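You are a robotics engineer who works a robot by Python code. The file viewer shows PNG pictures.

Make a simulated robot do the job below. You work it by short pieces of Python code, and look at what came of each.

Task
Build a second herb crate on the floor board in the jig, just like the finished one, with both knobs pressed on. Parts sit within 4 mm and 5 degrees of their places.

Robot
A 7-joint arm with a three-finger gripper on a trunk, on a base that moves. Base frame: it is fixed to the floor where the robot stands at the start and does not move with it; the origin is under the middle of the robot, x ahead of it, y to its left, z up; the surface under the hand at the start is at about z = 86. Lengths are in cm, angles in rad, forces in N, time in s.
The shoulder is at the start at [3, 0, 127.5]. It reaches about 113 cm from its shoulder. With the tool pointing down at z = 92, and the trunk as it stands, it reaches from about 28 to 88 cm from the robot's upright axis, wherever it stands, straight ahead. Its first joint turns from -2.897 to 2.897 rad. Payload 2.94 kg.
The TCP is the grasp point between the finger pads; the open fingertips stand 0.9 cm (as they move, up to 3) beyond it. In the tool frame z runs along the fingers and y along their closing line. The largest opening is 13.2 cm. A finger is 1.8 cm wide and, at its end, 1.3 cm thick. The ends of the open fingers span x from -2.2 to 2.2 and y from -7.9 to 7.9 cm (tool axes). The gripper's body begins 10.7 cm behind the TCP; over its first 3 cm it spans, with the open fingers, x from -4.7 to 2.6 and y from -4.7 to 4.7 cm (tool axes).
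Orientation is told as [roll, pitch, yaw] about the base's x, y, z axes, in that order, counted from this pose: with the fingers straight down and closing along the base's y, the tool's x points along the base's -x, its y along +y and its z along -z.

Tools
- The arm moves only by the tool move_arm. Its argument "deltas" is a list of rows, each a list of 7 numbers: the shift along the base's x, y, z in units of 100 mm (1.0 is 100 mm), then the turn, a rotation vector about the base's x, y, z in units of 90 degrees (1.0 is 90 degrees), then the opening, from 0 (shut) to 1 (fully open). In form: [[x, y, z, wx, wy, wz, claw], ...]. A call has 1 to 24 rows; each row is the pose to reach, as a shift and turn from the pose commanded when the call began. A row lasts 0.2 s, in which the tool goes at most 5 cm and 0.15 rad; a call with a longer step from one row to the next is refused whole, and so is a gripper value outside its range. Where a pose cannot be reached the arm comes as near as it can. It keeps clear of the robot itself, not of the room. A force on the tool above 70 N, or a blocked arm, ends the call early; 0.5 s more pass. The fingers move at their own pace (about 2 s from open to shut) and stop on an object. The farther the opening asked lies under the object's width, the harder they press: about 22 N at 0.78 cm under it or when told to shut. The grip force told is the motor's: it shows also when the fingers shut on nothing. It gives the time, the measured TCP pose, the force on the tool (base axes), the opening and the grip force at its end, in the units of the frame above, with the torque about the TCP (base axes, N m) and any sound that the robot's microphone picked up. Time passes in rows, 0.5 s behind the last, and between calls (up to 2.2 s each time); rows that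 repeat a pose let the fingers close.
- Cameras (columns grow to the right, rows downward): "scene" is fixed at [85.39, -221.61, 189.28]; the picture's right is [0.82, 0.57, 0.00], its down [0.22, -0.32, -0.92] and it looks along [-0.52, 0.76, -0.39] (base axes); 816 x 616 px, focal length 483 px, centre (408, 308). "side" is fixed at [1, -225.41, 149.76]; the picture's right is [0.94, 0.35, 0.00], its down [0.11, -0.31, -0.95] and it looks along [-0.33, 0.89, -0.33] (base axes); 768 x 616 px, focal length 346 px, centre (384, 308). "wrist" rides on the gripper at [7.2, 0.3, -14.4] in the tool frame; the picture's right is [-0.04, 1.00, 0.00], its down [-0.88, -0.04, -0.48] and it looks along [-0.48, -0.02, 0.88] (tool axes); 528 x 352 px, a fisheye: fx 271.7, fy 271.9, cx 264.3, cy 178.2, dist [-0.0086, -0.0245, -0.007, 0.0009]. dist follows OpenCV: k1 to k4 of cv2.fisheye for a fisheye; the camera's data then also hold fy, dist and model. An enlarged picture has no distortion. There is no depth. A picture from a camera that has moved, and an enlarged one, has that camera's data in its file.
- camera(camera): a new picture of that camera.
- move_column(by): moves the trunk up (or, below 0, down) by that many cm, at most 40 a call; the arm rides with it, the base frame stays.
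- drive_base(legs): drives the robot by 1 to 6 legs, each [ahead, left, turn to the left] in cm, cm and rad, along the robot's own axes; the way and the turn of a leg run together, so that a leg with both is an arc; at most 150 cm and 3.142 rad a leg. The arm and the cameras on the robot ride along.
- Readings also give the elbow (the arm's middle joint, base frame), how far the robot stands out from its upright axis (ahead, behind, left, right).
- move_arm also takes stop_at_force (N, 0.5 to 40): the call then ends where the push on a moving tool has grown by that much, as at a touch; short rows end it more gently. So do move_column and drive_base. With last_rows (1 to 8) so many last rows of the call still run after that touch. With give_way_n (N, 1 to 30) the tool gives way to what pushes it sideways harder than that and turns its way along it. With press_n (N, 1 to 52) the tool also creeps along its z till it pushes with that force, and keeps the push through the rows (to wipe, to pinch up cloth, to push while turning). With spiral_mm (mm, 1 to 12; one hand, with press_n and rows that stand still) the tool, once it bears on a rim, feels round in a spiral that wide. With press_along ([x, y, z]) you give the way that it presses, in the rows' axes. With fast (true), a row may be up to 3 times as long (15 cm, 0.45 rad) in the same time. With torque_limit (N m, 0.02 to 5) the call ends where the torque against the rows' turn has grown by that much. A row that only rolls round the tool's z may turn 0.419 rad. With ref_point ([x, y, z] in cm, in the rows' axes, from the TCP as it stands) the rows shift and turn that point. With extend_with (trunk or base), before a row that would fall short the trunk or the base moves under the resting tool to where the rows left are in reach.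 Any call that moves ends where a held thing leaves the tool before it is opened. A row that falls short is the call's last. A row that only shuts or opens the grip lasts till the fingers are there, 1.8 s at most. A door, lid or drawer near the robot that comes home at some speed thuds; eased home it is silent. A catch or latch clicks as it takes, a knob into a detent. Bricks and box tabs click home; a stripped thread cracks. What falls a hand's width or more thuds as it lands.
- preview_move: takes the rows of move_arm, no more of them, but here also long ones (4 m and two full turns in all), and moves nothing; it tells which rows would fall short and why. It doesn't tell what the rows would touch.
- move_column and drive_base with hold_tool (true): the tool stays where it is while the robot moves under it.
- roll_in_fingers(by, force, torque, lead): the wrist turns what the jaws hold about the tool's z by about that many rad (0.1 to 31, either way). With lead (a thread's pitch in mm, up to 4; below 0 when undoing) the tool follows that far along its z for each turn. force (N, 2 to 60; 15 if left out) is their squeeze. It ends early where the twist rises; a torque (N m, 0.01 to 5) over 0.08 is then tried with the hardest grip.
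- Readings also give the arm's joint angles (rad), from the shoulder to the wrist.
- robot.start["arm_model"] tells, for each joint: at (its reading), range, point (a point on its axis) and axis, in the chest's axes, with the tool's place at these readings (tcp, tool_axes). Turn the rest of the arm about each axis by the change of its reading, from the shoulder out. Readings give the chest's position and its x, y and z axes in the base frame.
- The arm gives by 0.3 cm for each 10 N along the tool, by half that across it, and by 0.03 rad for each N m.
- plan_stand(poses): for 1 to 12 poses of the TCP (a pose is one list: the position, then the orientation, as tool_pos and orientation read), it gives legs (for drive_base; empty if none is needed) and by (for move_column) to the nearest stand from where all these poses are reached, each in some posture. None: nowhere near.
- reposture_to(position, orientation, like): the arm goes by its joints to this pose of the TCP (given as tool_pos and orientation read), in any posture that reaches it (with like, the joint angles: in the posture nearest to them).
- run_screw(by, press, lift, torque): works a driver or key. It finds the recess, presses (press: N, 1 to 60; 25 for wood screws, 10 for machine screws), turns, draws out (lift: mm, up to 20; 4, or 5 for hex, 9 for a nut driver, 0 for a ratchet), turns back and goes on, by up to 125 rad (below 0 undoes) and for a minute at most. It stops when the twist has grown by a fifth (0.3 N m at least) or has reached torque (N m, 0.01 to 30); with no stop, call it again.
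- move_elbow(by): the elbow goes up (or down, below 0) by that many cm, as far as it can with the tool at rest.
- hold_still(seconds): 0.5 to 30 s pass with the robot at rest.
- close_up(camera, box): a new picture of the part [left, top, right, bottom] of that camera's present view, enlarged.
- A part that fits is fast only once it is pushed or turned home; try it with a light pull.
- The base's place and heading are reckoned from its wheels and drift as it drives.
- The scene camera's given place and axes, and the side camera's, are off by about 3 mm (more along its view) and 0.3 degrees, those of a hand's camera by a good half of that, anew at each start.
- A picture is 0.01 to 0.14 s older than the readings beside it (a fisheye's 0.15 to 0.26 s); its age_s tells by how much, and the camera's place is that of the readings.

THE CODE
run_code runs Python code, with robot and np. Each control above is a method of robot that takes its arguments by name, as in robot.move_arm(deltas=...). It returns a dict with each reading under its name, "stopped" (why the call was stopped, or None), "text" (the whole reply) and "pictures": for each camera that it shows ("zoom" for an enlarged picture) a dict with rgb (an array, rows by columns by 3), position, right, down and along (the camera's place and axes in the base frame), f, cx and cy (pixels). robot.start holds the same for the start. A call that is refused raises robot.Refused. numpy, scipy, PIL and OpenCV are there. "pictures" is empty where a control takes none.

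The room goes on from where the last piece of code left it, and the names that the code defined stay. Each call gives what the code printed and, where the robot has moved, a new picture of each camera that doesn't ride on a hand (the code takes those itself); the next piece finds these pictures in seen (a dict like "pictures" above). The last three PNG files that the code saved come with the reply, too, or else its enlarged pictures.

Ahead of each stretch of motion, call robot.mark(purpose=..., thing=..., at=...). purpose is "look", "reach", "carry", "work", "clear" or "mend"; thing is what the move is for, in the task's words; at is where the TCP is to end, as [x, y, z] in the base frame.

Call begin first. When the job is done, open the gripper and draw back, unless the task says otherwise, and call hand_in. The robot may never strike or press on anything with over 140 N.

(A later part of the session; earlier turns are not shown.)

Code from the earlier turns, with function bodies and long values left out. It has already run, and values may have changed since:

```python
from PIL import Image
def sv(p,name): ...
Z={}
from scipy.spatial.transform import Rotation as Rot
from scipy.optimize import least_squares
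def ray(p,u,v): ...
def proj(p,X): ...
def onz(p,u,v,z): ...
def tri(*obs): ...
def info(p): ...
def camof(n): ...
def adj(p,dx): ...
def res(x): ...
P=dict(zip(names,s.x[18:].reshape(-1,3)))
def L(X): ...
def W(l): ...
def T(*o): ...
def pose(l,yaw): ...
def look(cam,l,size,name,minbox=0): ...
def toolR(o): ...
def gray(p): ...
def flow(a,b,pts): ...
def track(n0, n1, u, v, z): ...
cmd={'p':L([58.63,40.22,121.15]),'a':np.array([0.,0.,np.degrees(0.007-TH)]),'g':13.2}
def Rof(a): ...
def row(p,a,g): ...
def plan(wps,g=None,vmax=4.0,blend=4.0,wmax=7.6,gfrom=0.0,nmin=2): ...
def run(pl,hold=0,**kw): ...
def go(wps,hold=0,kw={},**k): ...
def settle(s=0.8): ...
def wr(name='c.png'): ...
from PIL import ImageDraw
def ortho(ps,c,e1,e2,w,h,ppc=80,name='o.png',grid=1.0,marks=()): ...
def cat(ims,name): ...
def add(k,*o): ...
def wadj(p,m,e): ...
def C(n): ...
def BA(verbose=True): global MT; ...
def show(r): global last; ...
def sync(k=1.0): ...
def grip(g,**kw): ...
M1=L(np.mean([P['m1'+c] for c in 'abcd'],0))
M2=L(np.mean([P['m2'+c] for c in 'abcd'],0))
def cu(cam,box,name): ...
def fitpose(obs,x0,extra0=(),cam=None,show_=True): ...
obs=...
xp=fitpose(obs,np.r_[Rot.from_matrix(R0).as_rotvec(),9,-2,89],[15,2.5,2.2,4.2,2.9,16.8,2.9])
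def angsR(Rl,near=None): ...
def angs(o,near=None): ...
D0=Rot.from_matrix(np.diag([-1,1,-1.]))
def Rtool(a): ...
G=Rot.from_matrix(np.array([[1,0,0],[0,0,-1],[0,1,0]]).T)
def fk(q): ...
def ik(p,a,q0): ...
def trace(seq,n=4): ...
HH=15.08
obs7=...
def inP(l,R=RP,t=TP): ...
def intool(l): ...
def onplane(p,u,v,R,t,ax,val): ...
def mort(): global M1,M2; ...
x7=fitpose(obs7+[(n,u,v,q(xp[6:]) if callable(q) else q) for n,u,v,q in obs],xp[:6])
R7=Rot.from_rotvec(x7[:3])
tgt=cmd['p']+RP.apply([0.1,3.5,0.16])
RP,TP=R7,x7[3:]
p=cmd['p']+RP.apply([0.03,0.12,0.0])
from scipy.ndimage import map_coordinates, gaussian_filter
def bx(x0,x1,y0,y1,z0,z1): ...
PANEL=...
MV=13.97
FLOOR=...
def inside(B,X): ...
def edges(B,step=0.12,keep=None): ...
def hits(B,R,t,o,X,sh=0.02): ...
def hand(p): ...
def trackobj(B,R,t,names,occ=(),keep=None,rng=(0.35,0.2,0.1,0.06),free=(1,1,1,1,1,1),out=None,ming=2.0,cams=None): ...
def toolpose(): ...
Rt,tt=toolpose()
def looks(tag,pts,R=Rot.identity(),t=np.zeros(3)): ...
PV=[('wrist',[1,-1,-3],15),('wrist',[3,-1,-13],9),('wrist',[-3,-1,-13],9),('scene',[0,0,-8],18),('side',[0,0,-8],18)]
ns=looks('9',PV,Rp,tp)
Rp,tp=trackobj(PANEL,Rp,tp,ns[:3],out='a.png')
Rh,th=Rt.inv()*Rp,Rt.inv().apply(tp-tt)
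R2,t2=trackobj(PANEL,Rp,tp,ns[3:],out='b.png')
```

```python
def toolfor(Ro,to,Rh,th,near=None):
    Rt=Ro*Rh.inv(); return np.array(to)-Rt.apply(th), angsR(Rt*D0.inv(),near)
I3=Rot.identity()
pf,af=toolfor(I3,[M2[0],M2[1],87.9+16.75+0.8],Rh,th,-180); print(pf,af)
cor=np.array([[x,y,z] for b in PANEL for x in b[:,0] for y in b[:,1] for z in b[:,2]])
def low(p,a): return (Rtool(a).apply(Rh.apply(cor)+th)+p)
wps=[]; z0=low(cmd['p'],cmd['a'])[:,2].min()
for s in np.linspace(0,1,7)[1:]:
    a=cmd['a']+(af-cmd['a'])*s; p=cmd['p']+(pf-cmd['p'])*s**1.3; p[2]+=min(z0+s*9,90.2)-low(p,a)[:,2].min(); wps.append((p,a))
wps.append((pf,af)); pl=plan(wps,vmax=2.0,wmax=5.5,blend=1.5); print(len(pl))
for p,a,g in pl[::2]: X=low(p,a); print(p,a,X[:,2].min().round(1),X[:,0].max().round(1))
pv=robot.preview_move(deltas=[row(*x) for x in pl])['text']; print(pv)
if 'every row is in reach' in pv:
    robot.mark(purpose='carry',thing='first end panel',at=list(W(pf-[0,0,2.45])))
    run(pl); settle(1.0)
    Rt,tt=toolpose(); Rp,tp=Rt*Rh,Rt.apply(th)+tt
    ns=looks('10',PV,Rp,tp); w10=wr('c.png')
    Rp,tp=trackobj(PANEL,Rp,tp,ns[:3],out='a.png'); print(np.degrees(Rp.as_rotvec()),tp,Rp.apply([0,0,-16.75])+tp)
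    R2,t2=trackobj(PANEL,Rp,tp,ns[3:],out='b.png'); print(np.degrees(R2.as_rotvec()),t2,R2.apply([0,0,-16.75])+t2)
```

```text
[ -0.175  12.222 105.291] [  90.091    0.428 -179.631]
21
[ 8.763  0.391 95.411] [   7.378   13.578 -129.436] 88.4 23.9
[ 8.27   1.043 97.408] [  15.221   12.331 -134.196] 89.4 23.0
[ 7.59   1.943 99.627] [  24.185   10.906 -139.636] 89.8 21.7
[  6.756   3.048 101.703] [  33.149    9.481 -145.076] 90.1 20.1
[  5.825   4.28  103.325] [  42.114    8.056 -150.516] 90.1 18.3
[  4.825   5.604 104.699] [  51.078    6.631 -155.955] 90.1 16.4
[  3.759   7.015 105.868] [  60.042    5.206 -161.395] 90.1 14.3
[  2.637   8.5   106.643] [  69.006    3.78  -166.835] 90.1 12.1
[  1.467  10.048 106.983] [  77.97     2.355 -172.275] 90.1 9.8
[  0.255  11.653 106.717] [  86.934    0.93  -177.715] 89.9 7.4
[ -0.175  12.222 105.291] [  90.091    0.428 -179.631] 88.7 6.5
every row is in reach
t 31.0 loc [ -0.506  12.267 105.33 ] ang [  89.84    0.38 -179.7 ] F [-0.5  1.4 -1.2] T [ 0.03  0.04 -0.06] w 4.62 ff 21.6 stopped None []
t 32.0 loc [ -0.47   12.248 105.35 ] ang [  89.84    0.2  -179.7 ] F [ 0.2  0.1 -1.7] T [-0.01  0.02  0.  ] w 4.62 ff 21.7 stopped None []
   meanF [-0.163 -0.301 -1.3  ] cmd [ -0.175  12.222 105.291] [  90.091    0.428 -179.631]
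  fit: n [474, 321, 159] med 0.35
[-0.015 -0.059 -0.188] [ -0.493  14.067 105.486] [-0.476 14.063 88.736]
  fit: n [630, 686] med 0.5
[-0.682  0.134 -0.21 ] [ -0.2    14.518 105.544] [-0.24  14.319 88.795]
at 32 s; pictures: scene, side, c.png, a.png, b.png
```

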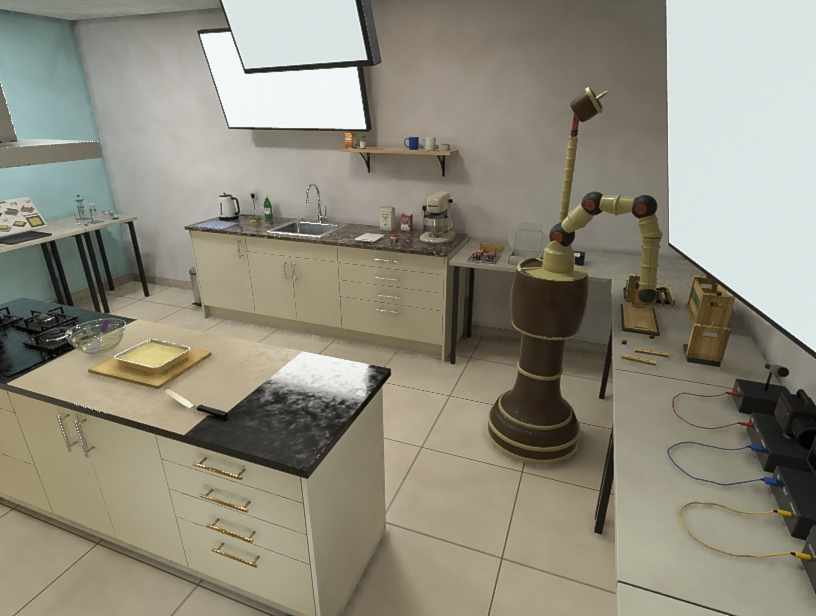

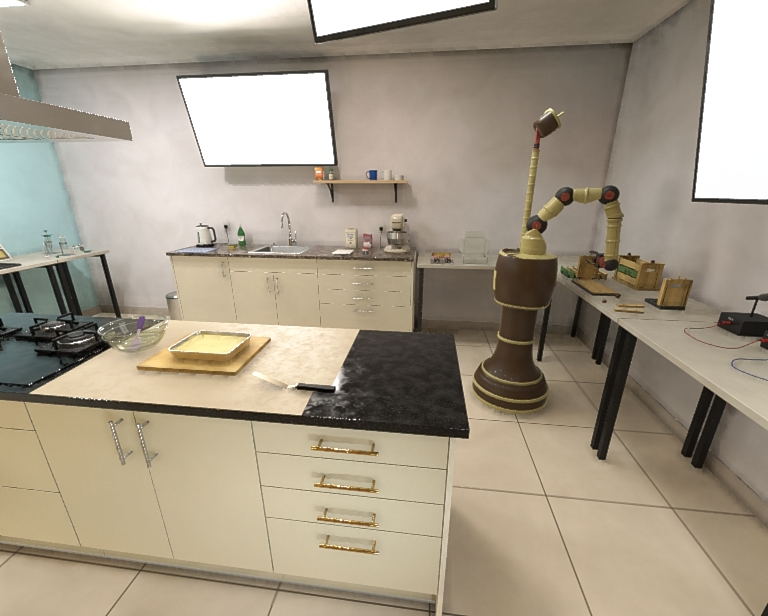

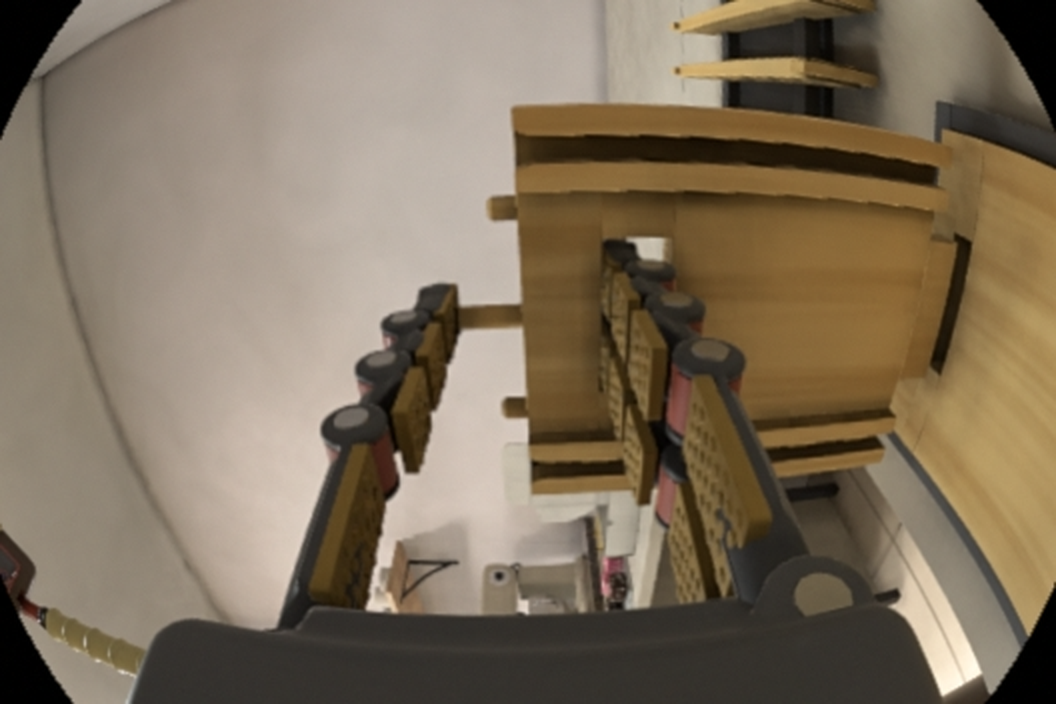

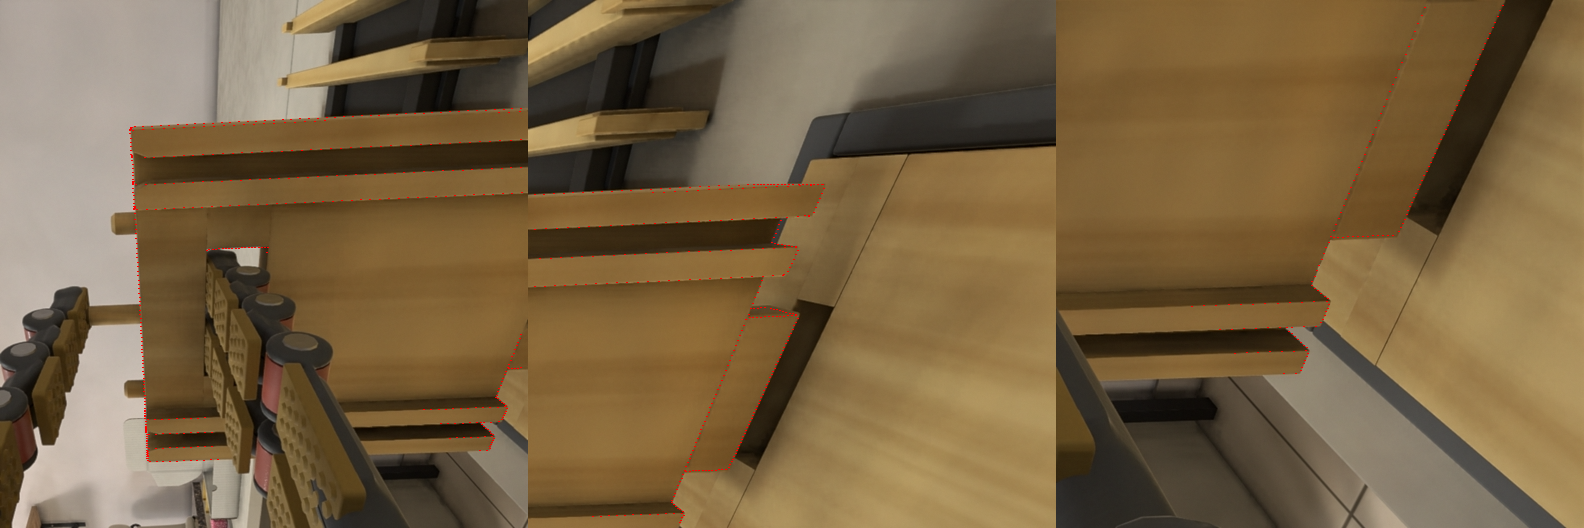

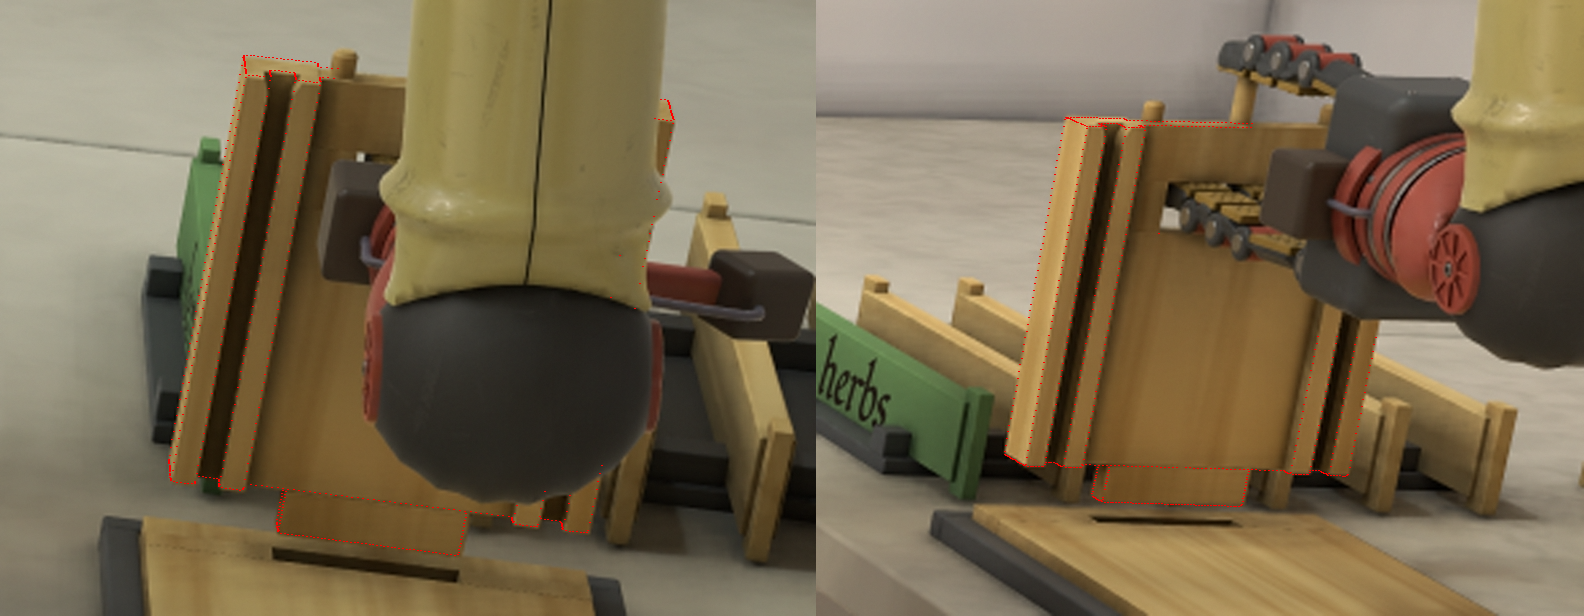

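```python
FT=(M1+M2)/2; FR=Rot.from_euler('z',np.arctan2(M1[0]-M2[0],M2[1]-M1[1]))
topk=lambda X: X[:,2]>-0.01
nf=looks('10f',[('wrist',[0,13,87.9],12),('wrist',[-7,5,87.9],10),('scene',[0,0,87.9],20),('side',[0,0,87.9],22)])
Rf,tf=trackobj(FLOOR,FR,FT,ns[1:3]+nf[:2],occ=[(PANEL,Rp,tp)],keep=topk,out='a.png'); print(np.degrees(Rf.as_rotvec()),tf,Rf.apply([0,MV,0])+tf)
print('wrist rel',np.degrees((Rf.inv()*Rp).as_rotvec()),Rf.inv().apply(Rp.apply([0,0,-16.75])+tp-tf)-[0,MV,0])
Rf2,tf2=trackobj(FLOOR,FR,FT,ns[3:]+nf[2:],occ=[(PANEL,R2,t2)],keep=topk,out='b.png',rng=(.15,.1,.06)); print(np.degrees(Rf2.as_rotvec()),tf2,Rf2.apply([0,MV,0])+tf2)
print('fixed rel',np.degrees((Rf2.inv()*R2).as_rotvec()),Rf2.inv().apply(R2.apply([0,0,-16.75])+t2-tf2)-[0,MV,0])
```

```text
fit: n [82, 59, 109, 24] med 0.18
[ 0.65  -0.18  -0.017] [-0.359  0.025 87.702] [-0.355 13.994 87.861]
wrist rel [-0.665  0.12  -0.17 ] [-0.117  0.079  0.875]
  fit: n [164, 207, 404, 408] med 0.37
[ 0.056 -0.085  0.044] [-0.175  0.044 87.902] [-0.185 14.014 87.916]
fixed rel [-0.738  0.22  -0.253] [-0.053  0.306  0.879]
at 32 s; pictures: none, as the robot has not moved
```

```python
def corr(dp,dr,about):
    """commanded pose after turning by dr (deg, bench axes) about a point and shifting by dp"""
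    dR=Rot.from_rotvec(np.radians(dr)); tt=L(last['tool_pos'])
    p=cmd['p']+dR.apply(tt-about)-(tt-about)+dp
    return p,angsR(dR*Rtool(cmd['a'])*D0.inv())
Rt,tt=toolpose(); Rh,th=Rt.inv()*Rp,Rt.inv().apply(tp-tt)
tip=Rp.apply([0,0,-16.75])+tp
go([corr([0.1,-0.1,-0.6],[0.65,-0.12,0.18],tip)],vmax=0.4); settle()
def meas_h(tag):
    global Rp,tp,Rf,tf
    Rt,tt=toolpose(); Rp,tp=Rt*Rh,Rt.apply(th)+tt
    ns=looks(tag,PV[:3],Rp,tp); nf=looks(tag+'f',[('wrist',[0,13,87.9],12),('wrist',[-7,5,87.9],10)])
    Rp,tp=trackobj(PANEL,Rp,tp,ns,occ=[(FLOOR,Rf,tf)],rng=(.2,.1,.06))
    Rf,tf=trackobj(FLOOR,Rf,tf,ns[1:3]+nf,occ=[(PANEL,Rp,tp)],keep=topk,out='m%s.png'%tag,rng=(.2,.1,.06))
    e=Rf.inv().apply(Rp.apply([0,0,-16.75])+tp-tf)-[0,MV,0]; er=np.degrees((Rf.inv()*Rp).as_rotvec()); print('rel',er,e); return e,er
e,er=meas_h('11')
```

```text
t 33.1 loc [ -0.318  11.843 104.78 ] ang [  90.58    0.56 -179.59] F [-0.6  0.6 -2.7] T [-0.01 -0.01  0.03] w 4.62 ff 21.2 stopped None []
t 33.9 loc [ -0.306  11.85  104.78 ] ang [  90.58    0.56 -179.59] F [-0.3 -0.4 -1.3] T [-0.05 -0.02  0.  ] w 4.62 ff 21.9 stopped None []
   meanF [-0.234 -0.387 -1.39 ] cmd [ -0.103  11.934 104.67 ] [  90.738    0.718 -179.326]
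  fit: n [482, 329, 160] med 0.35
  fit: n [66, 49, 91, 25] med 0.18
rel [ 0.407  0.028 -0.087] [0.062 0.034 0.244]
at 34 s; pictures: scene, side
```

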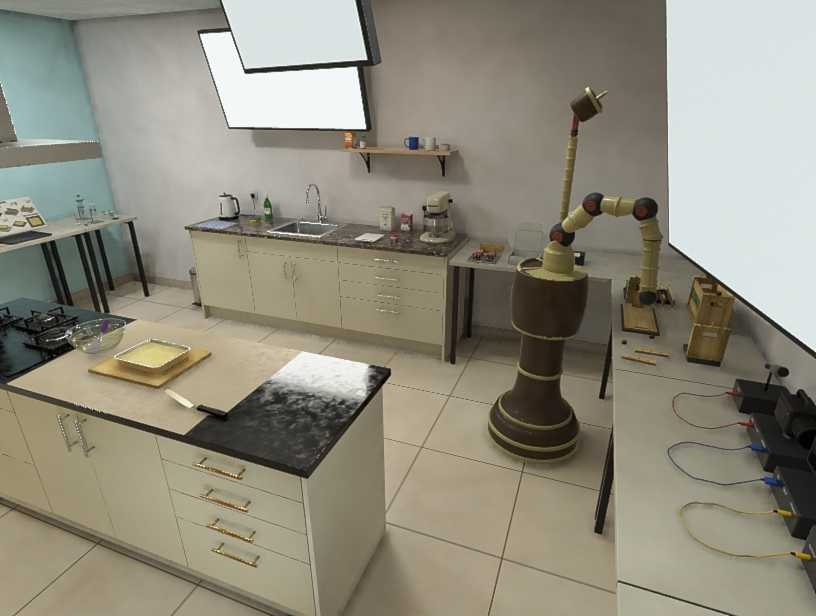

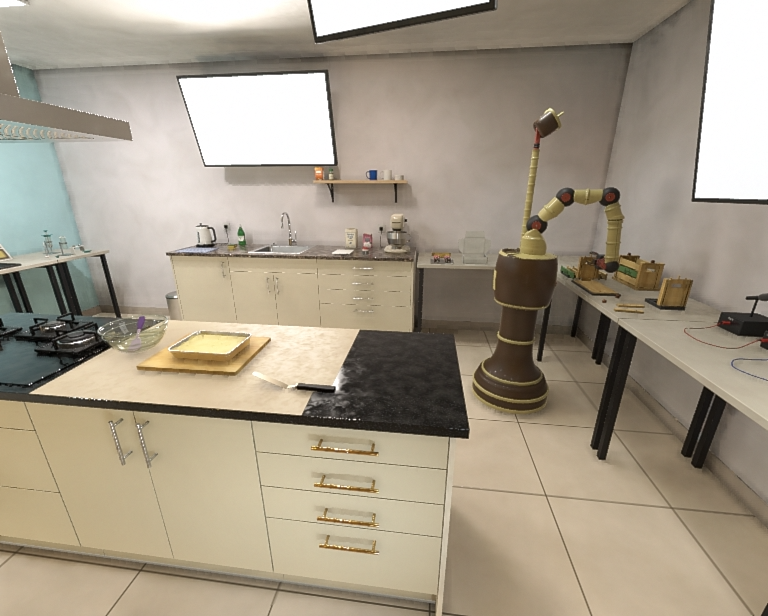

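```python
p0=cmd['p'].copy()
go([(p0+[-0.04,-0.02,-0.3],None),(p0+[-0.04,0.0,-2.1],None)],vmax=0.3,blend=.2,kw=dict(stop_at_force=6)); settle(0.6)
e,er=meas_h('12'); look('side',[0,14,95],20,'d12'); cat(['d12','w12_1'],'a.png')
```

```text
t 36.8 loc [ -0.301  11.87  102.67 ] ang [  90.58    0.56 -179.59] F [-0.3  0.5 -0.3] T [-0.01  0.05  0.01] w 4.62 ff 21.9 stopped stopped in row 10: the force on the tool changed by as much as was asked; the commanded pose now lies on the row's line, as far along as the tool got []
time_s: 36.8
tool_pos: [52.43, 46.25, 102.67]
orientation: [-1.581, 0.001, -2.905]
wrist_force: [-0.4, 0.4, -0.3]
wrist_torque: [-0.02, 0.05, 0.01]
grip_width: 4.62
finger_force: 21.9
joint angles: [0.091, 0.726, 0.689, 1.634, 1.25, 1.609, 1.651]
elbow: [50.45, 20.8, 143.43]
joints allow a turn about the tool's z of: [1.396, -4.887]
trunk travel left (down, up): [-33.8, 20.2]
robot x, y, heading: [10.37, 23.93, 0.008]
stands out: [55.6, 29.0, 28.8, 27.0]
chest position: [10.52, 24.25, 127.31]
chest axes: [[1.0, 0.0046, -0.005], [-0.0046, 1.0, -0.001], [0.005, 0.001, 1.0]]
stopped in row 10: the force on the tool changed by as much as was asked; the commanded pose now lies on the row's line, as far along as the tool got
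t 37.4 loc [ -0.301  11.87  102.68 ] ang [  90.58    0.56 -179.59] F [-0.8 -0.3 -0.7] T [-0.02  0.01  0.02] w 4.62 ff 21.9 stopped None []
   meanF [-0.01   0.177 -0.87 ] cmd [ -0.301  11.87  102.67 ] [  90.738    0.718 -179.326]
  fit: n [537, 246, 100] med 0.35
  fit: n [54, 24, 61, 4] med 0.15
rel [ 1.552  0.068 -0.092] [-0.002  0.009 -1.649]
at 37 s; pictures: scene, side, a.png
```

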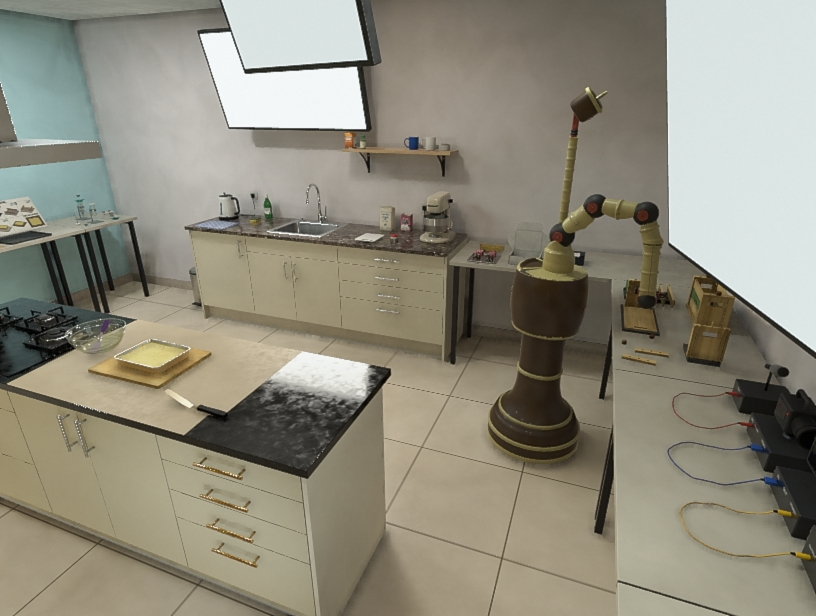

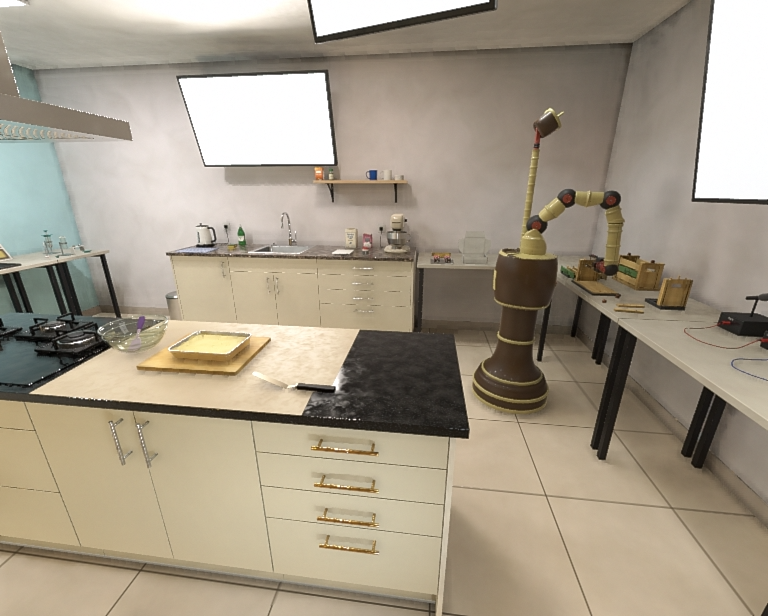

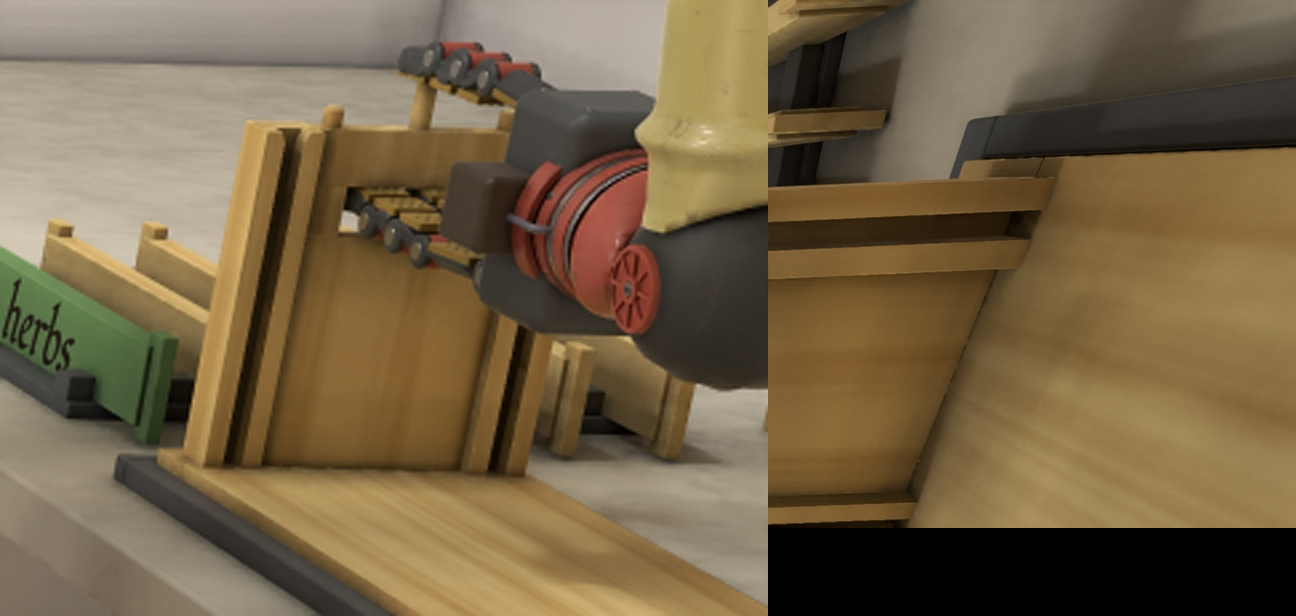

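```python
robot.mark(purpose='clear',thing='first end panel',at=list(W(cmd['p']+[0,-4,0])))
p0=cmd['p'].copy()
pl=[(p0,cmd['a'],5.45)]+plan([(p0+[0,-4,0],None)],g=5.45,vmax=1.2)
run(pl)
look('side',[0,14,95],20,'d13'); look('wrist',[0,14,100],15,'w13'); cat(['d13','w13'],'a.png')
for k in ['pBa','pBb','pBc']: print(L(P[k]))
PB=np.r_[L(np.mean([P[k] for k in ['pBa','pBb','pBc']],0))[:2],103.15]
pl=plan([([1,2,107],[76,0,-180]),([PB[0],PB[1],116],[0,0,-180]),([PB[0],PB[1],109.5],None)],g=4.0,blend=[4,5],vmax=4,wmax=6.5)
print(len(pl), robot.preview_move(deltas=[row(*x) for x in pl])['text'])
for p,a,g in pl[::2]: print(p,a,'wrist',Rtool(a).apply([0,0,-26.8])+p,'cam',Rtool(a).apply([10,0,-14.4])+p)
```

```text
t 39.7 loc [ -0.227   7.898 102.75 ] ang [  90.58    0.56 -179.64] F [0.2 0.3 0.6] T [-0.03  0.02  0.02] w 5.47 ff 0.1 stopped None []
[ 19.838 -38.831 104.033]
[ 23.448 -38.772 105.284]
[ 27.035 -38.793 104.003]
18 every row is in reach
[ -0.166   7.258 103.121] [  89.202    0.643 -179.396] wrist [  0.027 -19.539 103.494] cam [  9.938  -7.068 103.355]
[  0.956   2.858 106.137] [  78.443    0.159 -179.85 ] wrist [  1.009 -23.398 111.506] cam [ 10.984 -11.228 109.027]
[  3.9    -3.272 108.163] [  66.179    0.    -180.   ] wrist [  3.9   -27.789 118.987] cam [ 13.9   -16.445 113.979]
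[  7.487  -9.794 109.602] [  54.03    0.   -180.  ] wrist [  7.487 -31.484 125.343] cam [ 17.487 -21.448 118.06 ]
[ 11.074 -16.315 111.04 ] [  41.882    0.    -180.   ] wrist [ 11.074 -34.207 130.993] cam [ 21.074 -25.929 121.761]
[ 14.661 -22.837 112.479] [  29.733    0.    -180.   ] wrist [ 14.661 -36.129 135.751] cam [ 24.661 -29.979 124.983]
[ 18.248 -29.358 113.918] [  17.585    0.    -180.   ] wrist [ 18.248 -37.455 139.465] cam [ 28.248 -33.709 127.645]
[ 21.843 -35.895 115.196] [   5.409    0.    -180.   ] wrist [ 21.843 -38.421 141.877] cam [ 31.843 -37.252 129.532]
[ 23.44  -38.798 110.448] [   0.    0. -180.] wrist [ 23.44  -38.798 137.248] cam [ 33.44  -38.798 124.848]
at 40 s; pictures: scene, side, a.png
```

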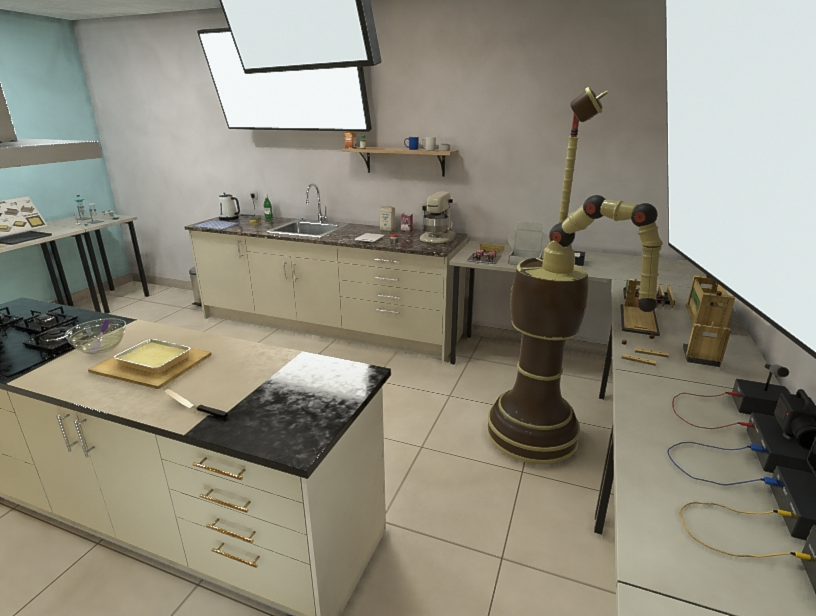

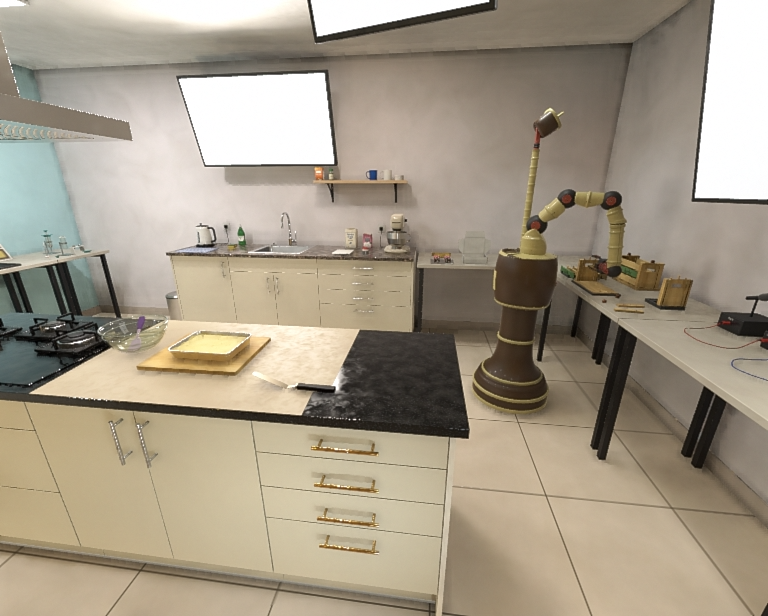

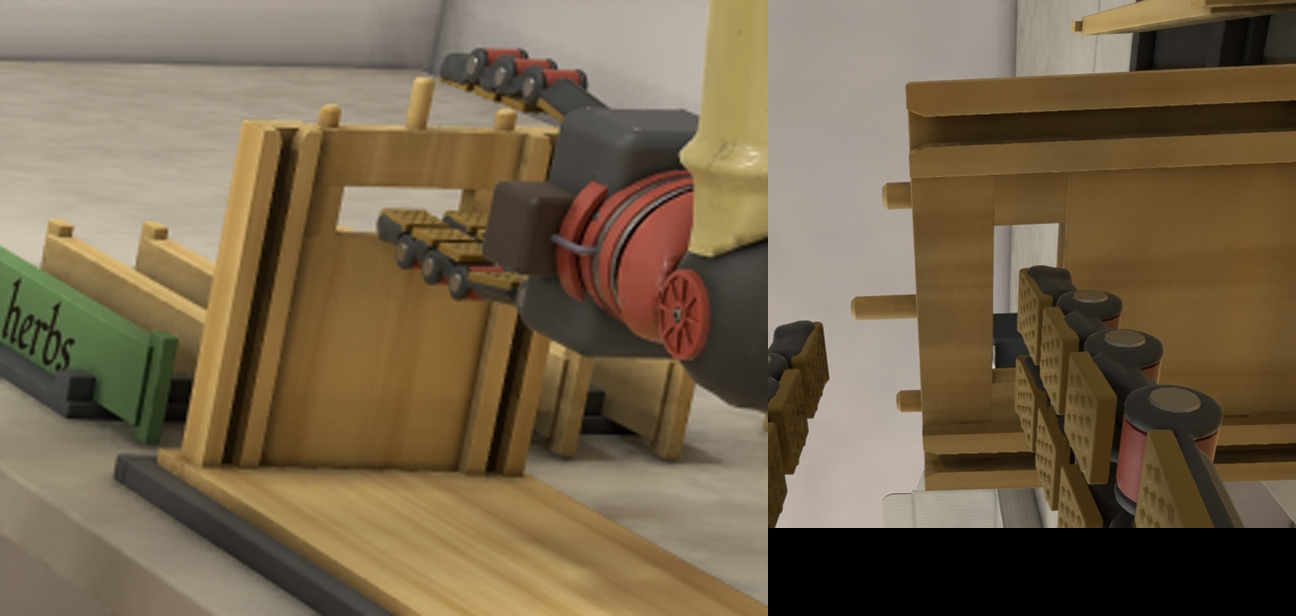

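```python
robot.mark(purpose='reach',thing='second end panel',at=list(W([PB[0],PB[1],99.0])))
go([([1,2,107],[76,0,-180]),([PB[0],PB[1],114],[0,0,-180]),([PB[0],PB[1],109.5],None)],g=4.0,blend=[4,4],vmax=4,wmax=6.5); settle()
TV=[('wrist',[5,0,-3],9),('wrist',[-4,0,0],9),('scene',[0,0,-8],18),('side',[0,0,-8],18)]
ns=looks('14',TV,I3,PB)
Rp,tp=trackobj(PANEL,I3,PB,ns[:2],out='a.png',keep=lambda X:X[:,2]>-15); print(np.degrees(Rp.as_rotvec()),tp,'in tool',intool(tp))
R2,t2=trackobj(PANEL,I3,PB,ns[2:],out='b.png',keep=lambda X:X[:,2]>-15); print(np.degrees(R2.as_rotvec()),t2)
```

```text
t 44.3 loc [ 23.622 -38.792 109.57 ] ang [  -0.23    0.23 -179.87] F [-0.   0.4  0.2] T [-0.01  0.    0.02] w 4.03 ff 0.0 stopped None []
t 45.1 loc [ 23.632 -38.794 109.53 ] ang [  -0.12    0.23 -179.87] F [-0.7  0.3  0.2] T [ 0.    0.01 -0.02] w 4.03 ff 0.1 stopped None []
   meanF [-0.059  0.23   0.24 ] cmd [ 23.44  -38.798 109.5  ] [   0.    0. -180.]
  fit: n [253, 234] med 0.15
[0.17  0.023 0.036] [ 23.432 -38.756 103.212] in tool [-0.174 -0.052  6.319]
  fit: n [842, 840] med 0.34
[-0.023  0.113  0.157] [ 23.45  -38.848 103.163]
at 45 s; pictures: scene, side, a.png, b.png
```

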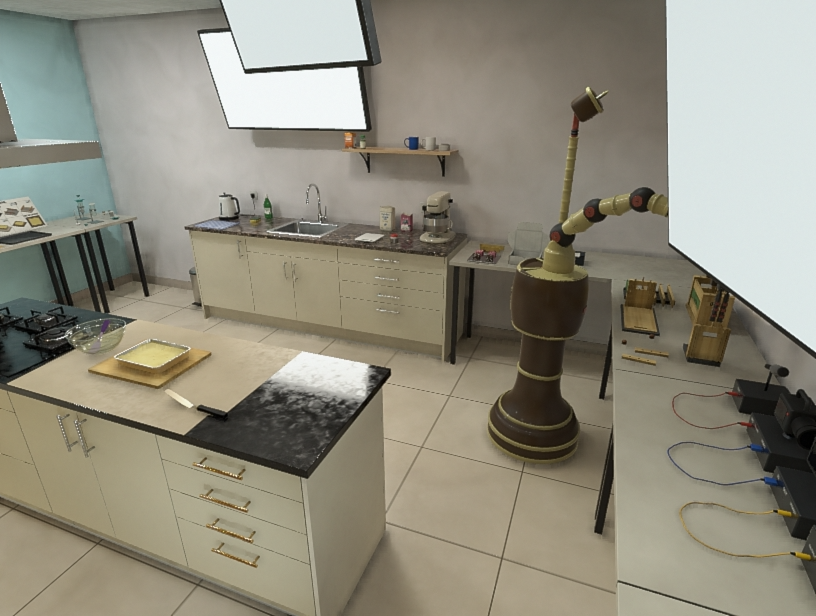

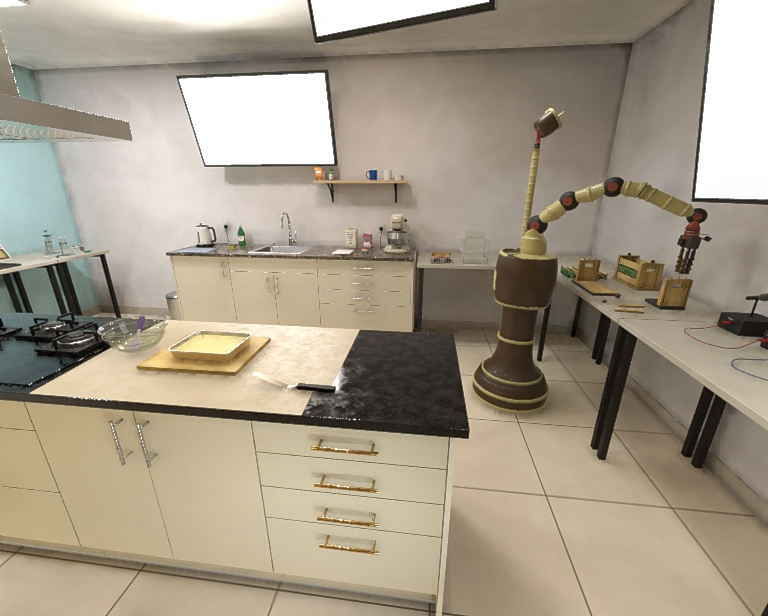

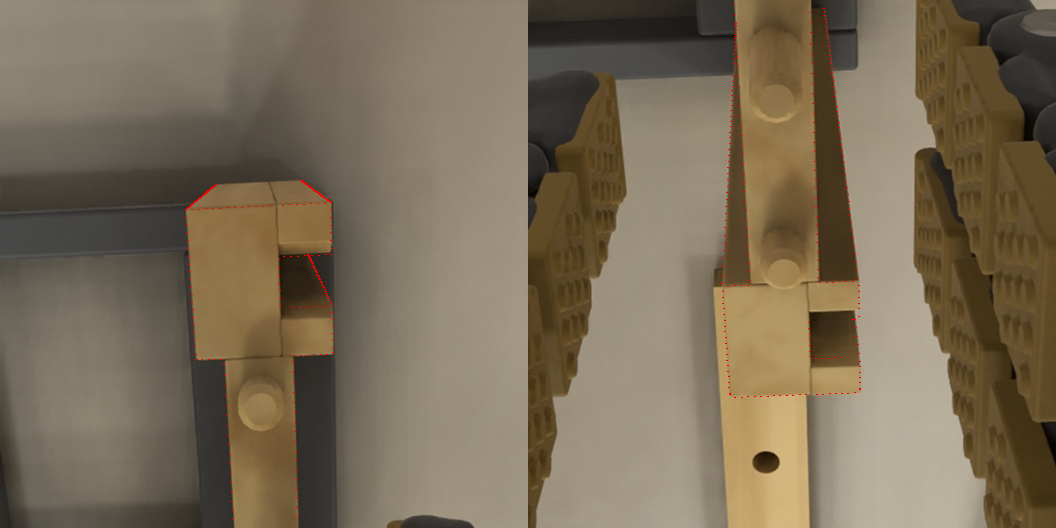

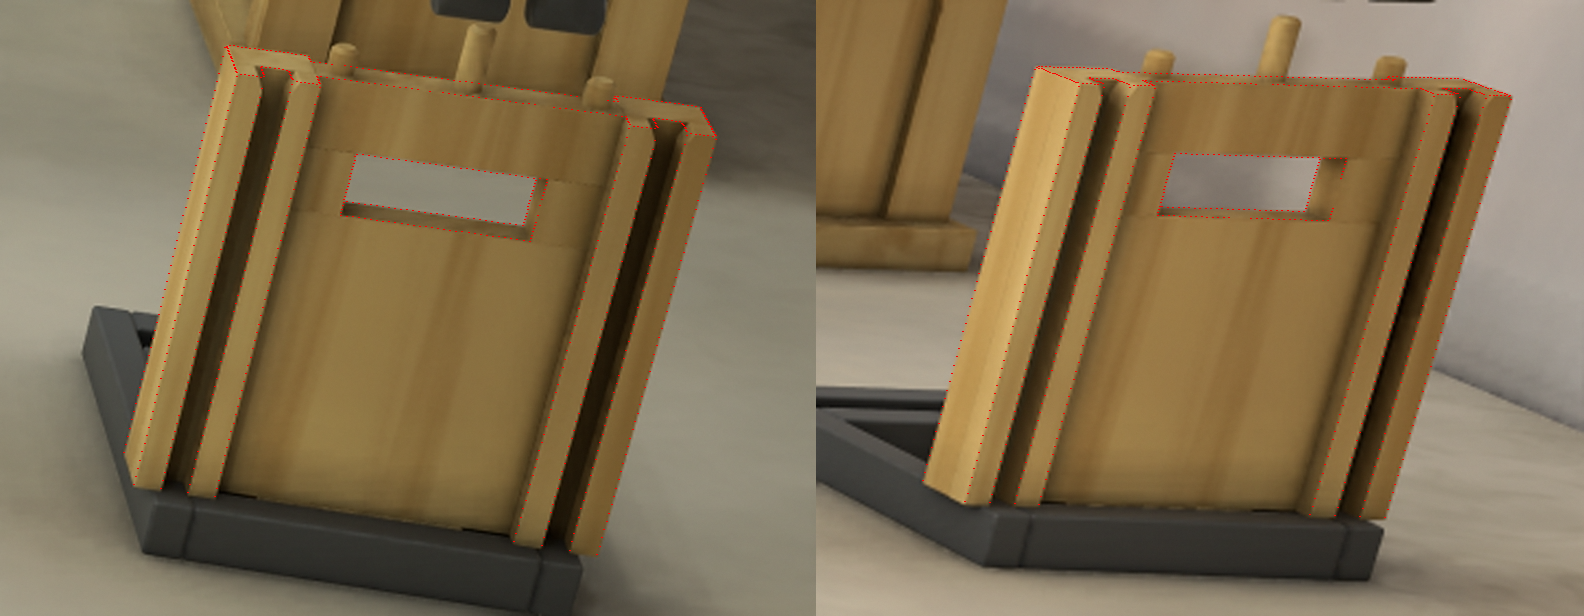

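```python
pg=cmd['p']+[-0.15,0.04,0]; pg[2]=98.9
pl=plan([(pg,None)],vmax=2.2)
run(pl+[(pg,pl[-1][1],4.0),(pg,pl[-1][1],0)])
if 0.8<last['grip_width']<1.6 and not last['stopped']:
    robot.mark(purpose='carry',thing='second end panel',at=list(W([M1[0],M1[1],98.7])))
    go([(pg+[0,0,5.0],None)],vmax=0.9); settle(0.6)
Rt,tt=toolpose(); tp=tt+[0,0,4.28]
TV=[('wrist',[5.5,0,0],6),('wrist',[-3,0,0],8),('scene',[0,0,-8],18),('side',[0,0,-8],18)]
ns=looks('15',TV,I3,tp)
Rp,tp=trackobj(PANEL,I3,tp,ns[:2],out='a.png'); print(np.degrees(Rp.as_rotvec()),tp,'in tool',intool(tp))
R2,t2=trackobj(PANEL,I3,tp,ns[2:],out='b.png'); print(np.degrees(R2.as_rotvec()),t2)
```

```text
t 48.7 loc [ 23.305 -38.522  99.15 ] ang [   0.06    0.46 -179.82] F [-0.3 -0.  -1.7] T [-0.05 -0.03  0.05] w 1.23 ff 22.0 stopped None []
t 50.5 loc [ 23.243 -38.744 104.12 ] ang [   0.17    0.46 -179.82] F [ 0.3  0.2 -1.1] T [-0.02 -0.01 -0.01] w 1.23 ff 21.8 stopped None []
t 51.1 loc [ 23.25  -38.756 104.09 ] ang [   0.17    0.46 -179.82] F [ 0.2 -0.4 -1.6] T [ 0.01  0.01 -0.04] w 1.23 ff 21.6 stopped None []
   meanF [-0.046  0.021 -1.22 ] cmd [ 23.29  -38.758 103.9  ] [   0.    0. -180.]
  fit: n [317, 84] med 0.21
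[-1.018  0.132  0.151] [ 23.295 -38.545 108.266] in tool [ 0.012 -0.223 -4.176]
  fit: n [875, 853] med 0.35
[-0.978  0.128  0.162] [ 23.392 -38.651 108.291]
at 51 s; pictures: scene, side, a.png, b.png
```

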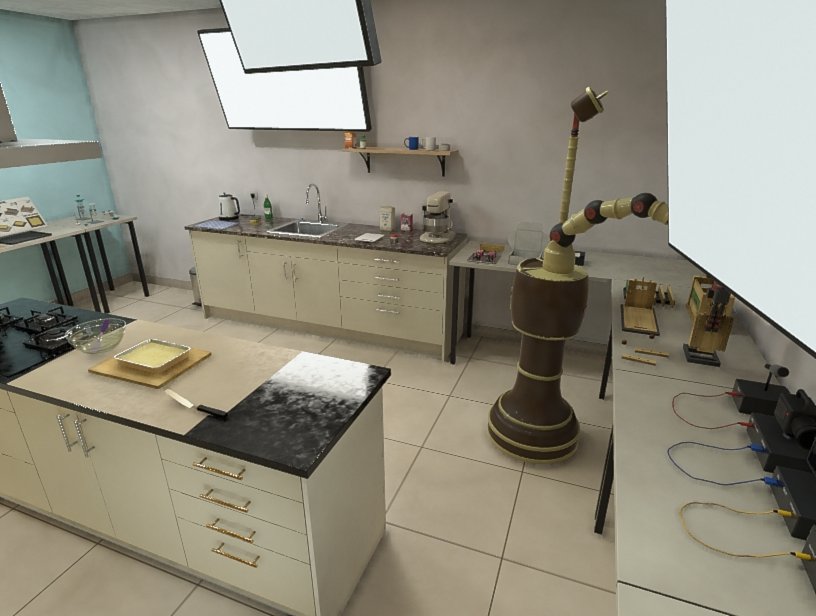

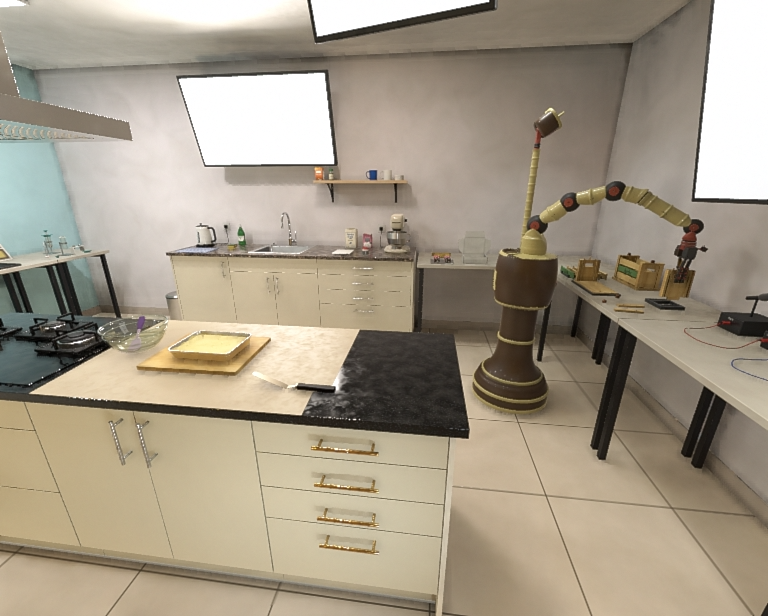

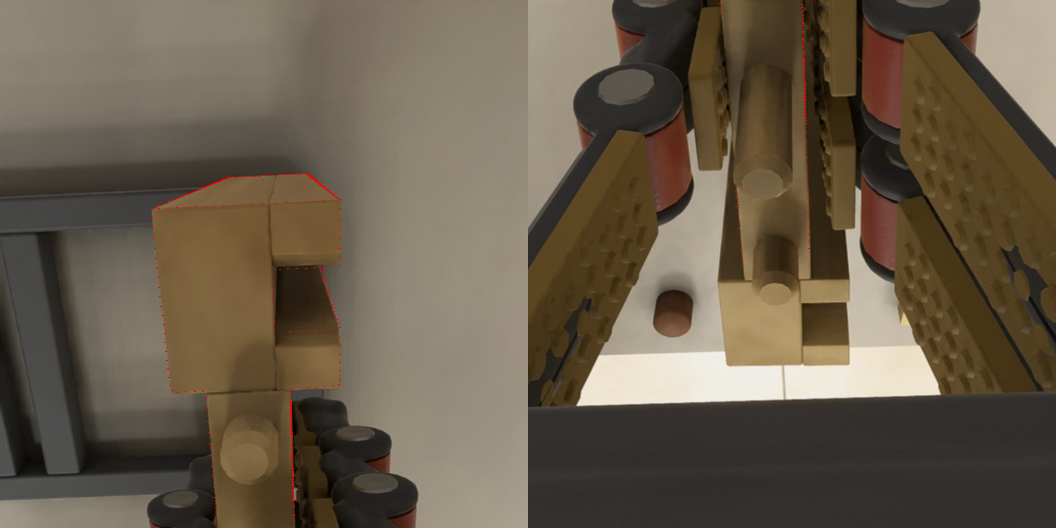

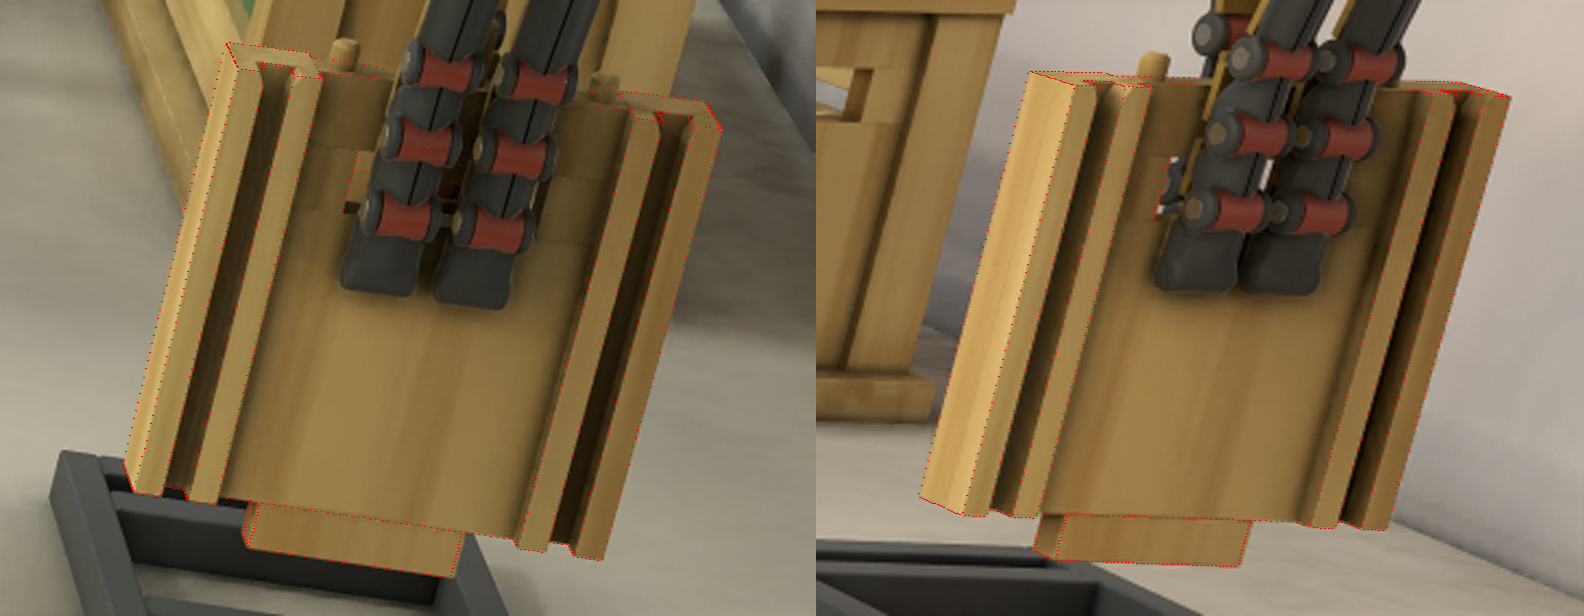

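```python
Rt,tt=toolpose(); Rh,th=Rt.inv()*Rp,Rt.inv().apply((tp+t2)/2-tt)
RZ=Rot.from_euler('z',180,degrees=True)
pf,af=toolfor(RZ,[M1[0],M1[1],87.9+16.75+0.7],Rh,th,0); print(pf,af)
pl=plan([(pf+[0,0,3.0],af),(pf,af)],vmax=3,wmax=8.45,blend=2.5); print(len(pl))
if len(pl)>24:
    # the last rows only sink: leave out the shortest one
    pl=pl[:23]+[pl[-1]]
print(pl[-3:])
run(pl); settle(1.0)
def meas_v(tag,out=True):
    global Rp,tp,Rf,tf,R2,t2
    Rt,tt=toolpose(); Rp,tp=Rt*Rh,Rt.apply(th)+tt
    ns=looks(tag,TV,Rp,tp); nf=looks(tag+'f',[('wrist',[-6,-14,87.9],9),('wrist',[-6,0,87.9],14),('wrist',[6,-3,87.9],16),('scene',[0,0,87.9],20),('side',[0,0,87.9],22),('scene',[0,-14,89],9)])
    Rp,tp=trackobj(PANEL,Rp,tp,ns[:2],occ=[(FLOOR,FR,FT)],rng=(.3,.2,.1,.06))
    R2,t2=trackobj(PANEL,Rp,tp,ns[2:]+nf[5:],occ=[(FLOOR,FR,FT)],rng=(.2,.1,.06))
    Rf,tf=trackobj(FLOOR,FR,FT,nf[:3],occ=[(PANEL,Rp,tp)],keep=topk,out='a.png',rng=(.3,.2,.1,.06),free=(0,0,1,1,1,1))
    Rf2,tf2=trackobj(FLOOR,FR,FT,nf[3:],occ=[(PANEL,R2,t2),(PANEL,I3,np.array([M2[0],M2[1],87.9+HH]))],keep=topk,rng=(.15,.1,.06),free=(0,0,1,1,1,0))
    sv(Z[nf[5]],'b.png')
    for nm,(Ra,ta,Rb,tb) in (('wrist',(Rf,tf,Rp,tp)),('fixed',(Rf2,tf2,R2,t2))):
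        print(nm,'floor',ta,'rel',np.degrees((Ra.inv()*Rb*RZ).as_rotvec()),Ra.inv().apply(Rb.apply([0,0,-16.75])+tb-ta)+[0,MV,0])
meas_v('16'); w16=wr('c.png')
```

```text
[ -0.029 -13.795 101.159] [-1.189 -0.325  0.036]
24
[(array([  0.536, -14.4  , 103.701]), array([-1.16 , -0.317, -4.327]), 0), (array([ -0.024, -13.8  , 101.901]), array([-1.189, -0.325,  0.002]), 0), (array([ -0.029, -13.795, 101.159]), array([-1.189, -0.325,  0.036]), 0)]
t 57.1 loc [  0.13  -13.705 101.16 ] ang [-1.03 -0.45 -0.26] F [ 0.1 -0.2 -1.6] T [ 0.05  0.02 -0.02] w 1.23 ff 21.4 stopped None []
t 58.1 loc [  0.152 -13.699 101.13 ] ang [-1.03 -0.45 -0.26] F [-0.7  0.9 -2. ] T [ 0.03  0.02 -0.02] w 1.23 ff 21.8 stopped None []
   meanF [-0.111  0.098 -0.94 ] cmd [ -0.029 -13.795 101.159] [-1.189 -0.325  0.036]
  fit: n [248, 25] med 0.22
  fit: n [749, 723, 341] med 0.41
  fit: n [35, 57, 25] med 0.12
  fit: n [237, 267, 211] med 0.48
wrist floor [-0.123  0.019 87.824] rel [-0.023  0.057 -0.304] [0.122 0.338 0.748]
fixed floor [-0.157 -0.025 87.905] rel [-0.397  0.229 -0.197] [0.139 0.36  0.769]
at 58 s; pictures: scene, side, a.png, b.png, c.png
```

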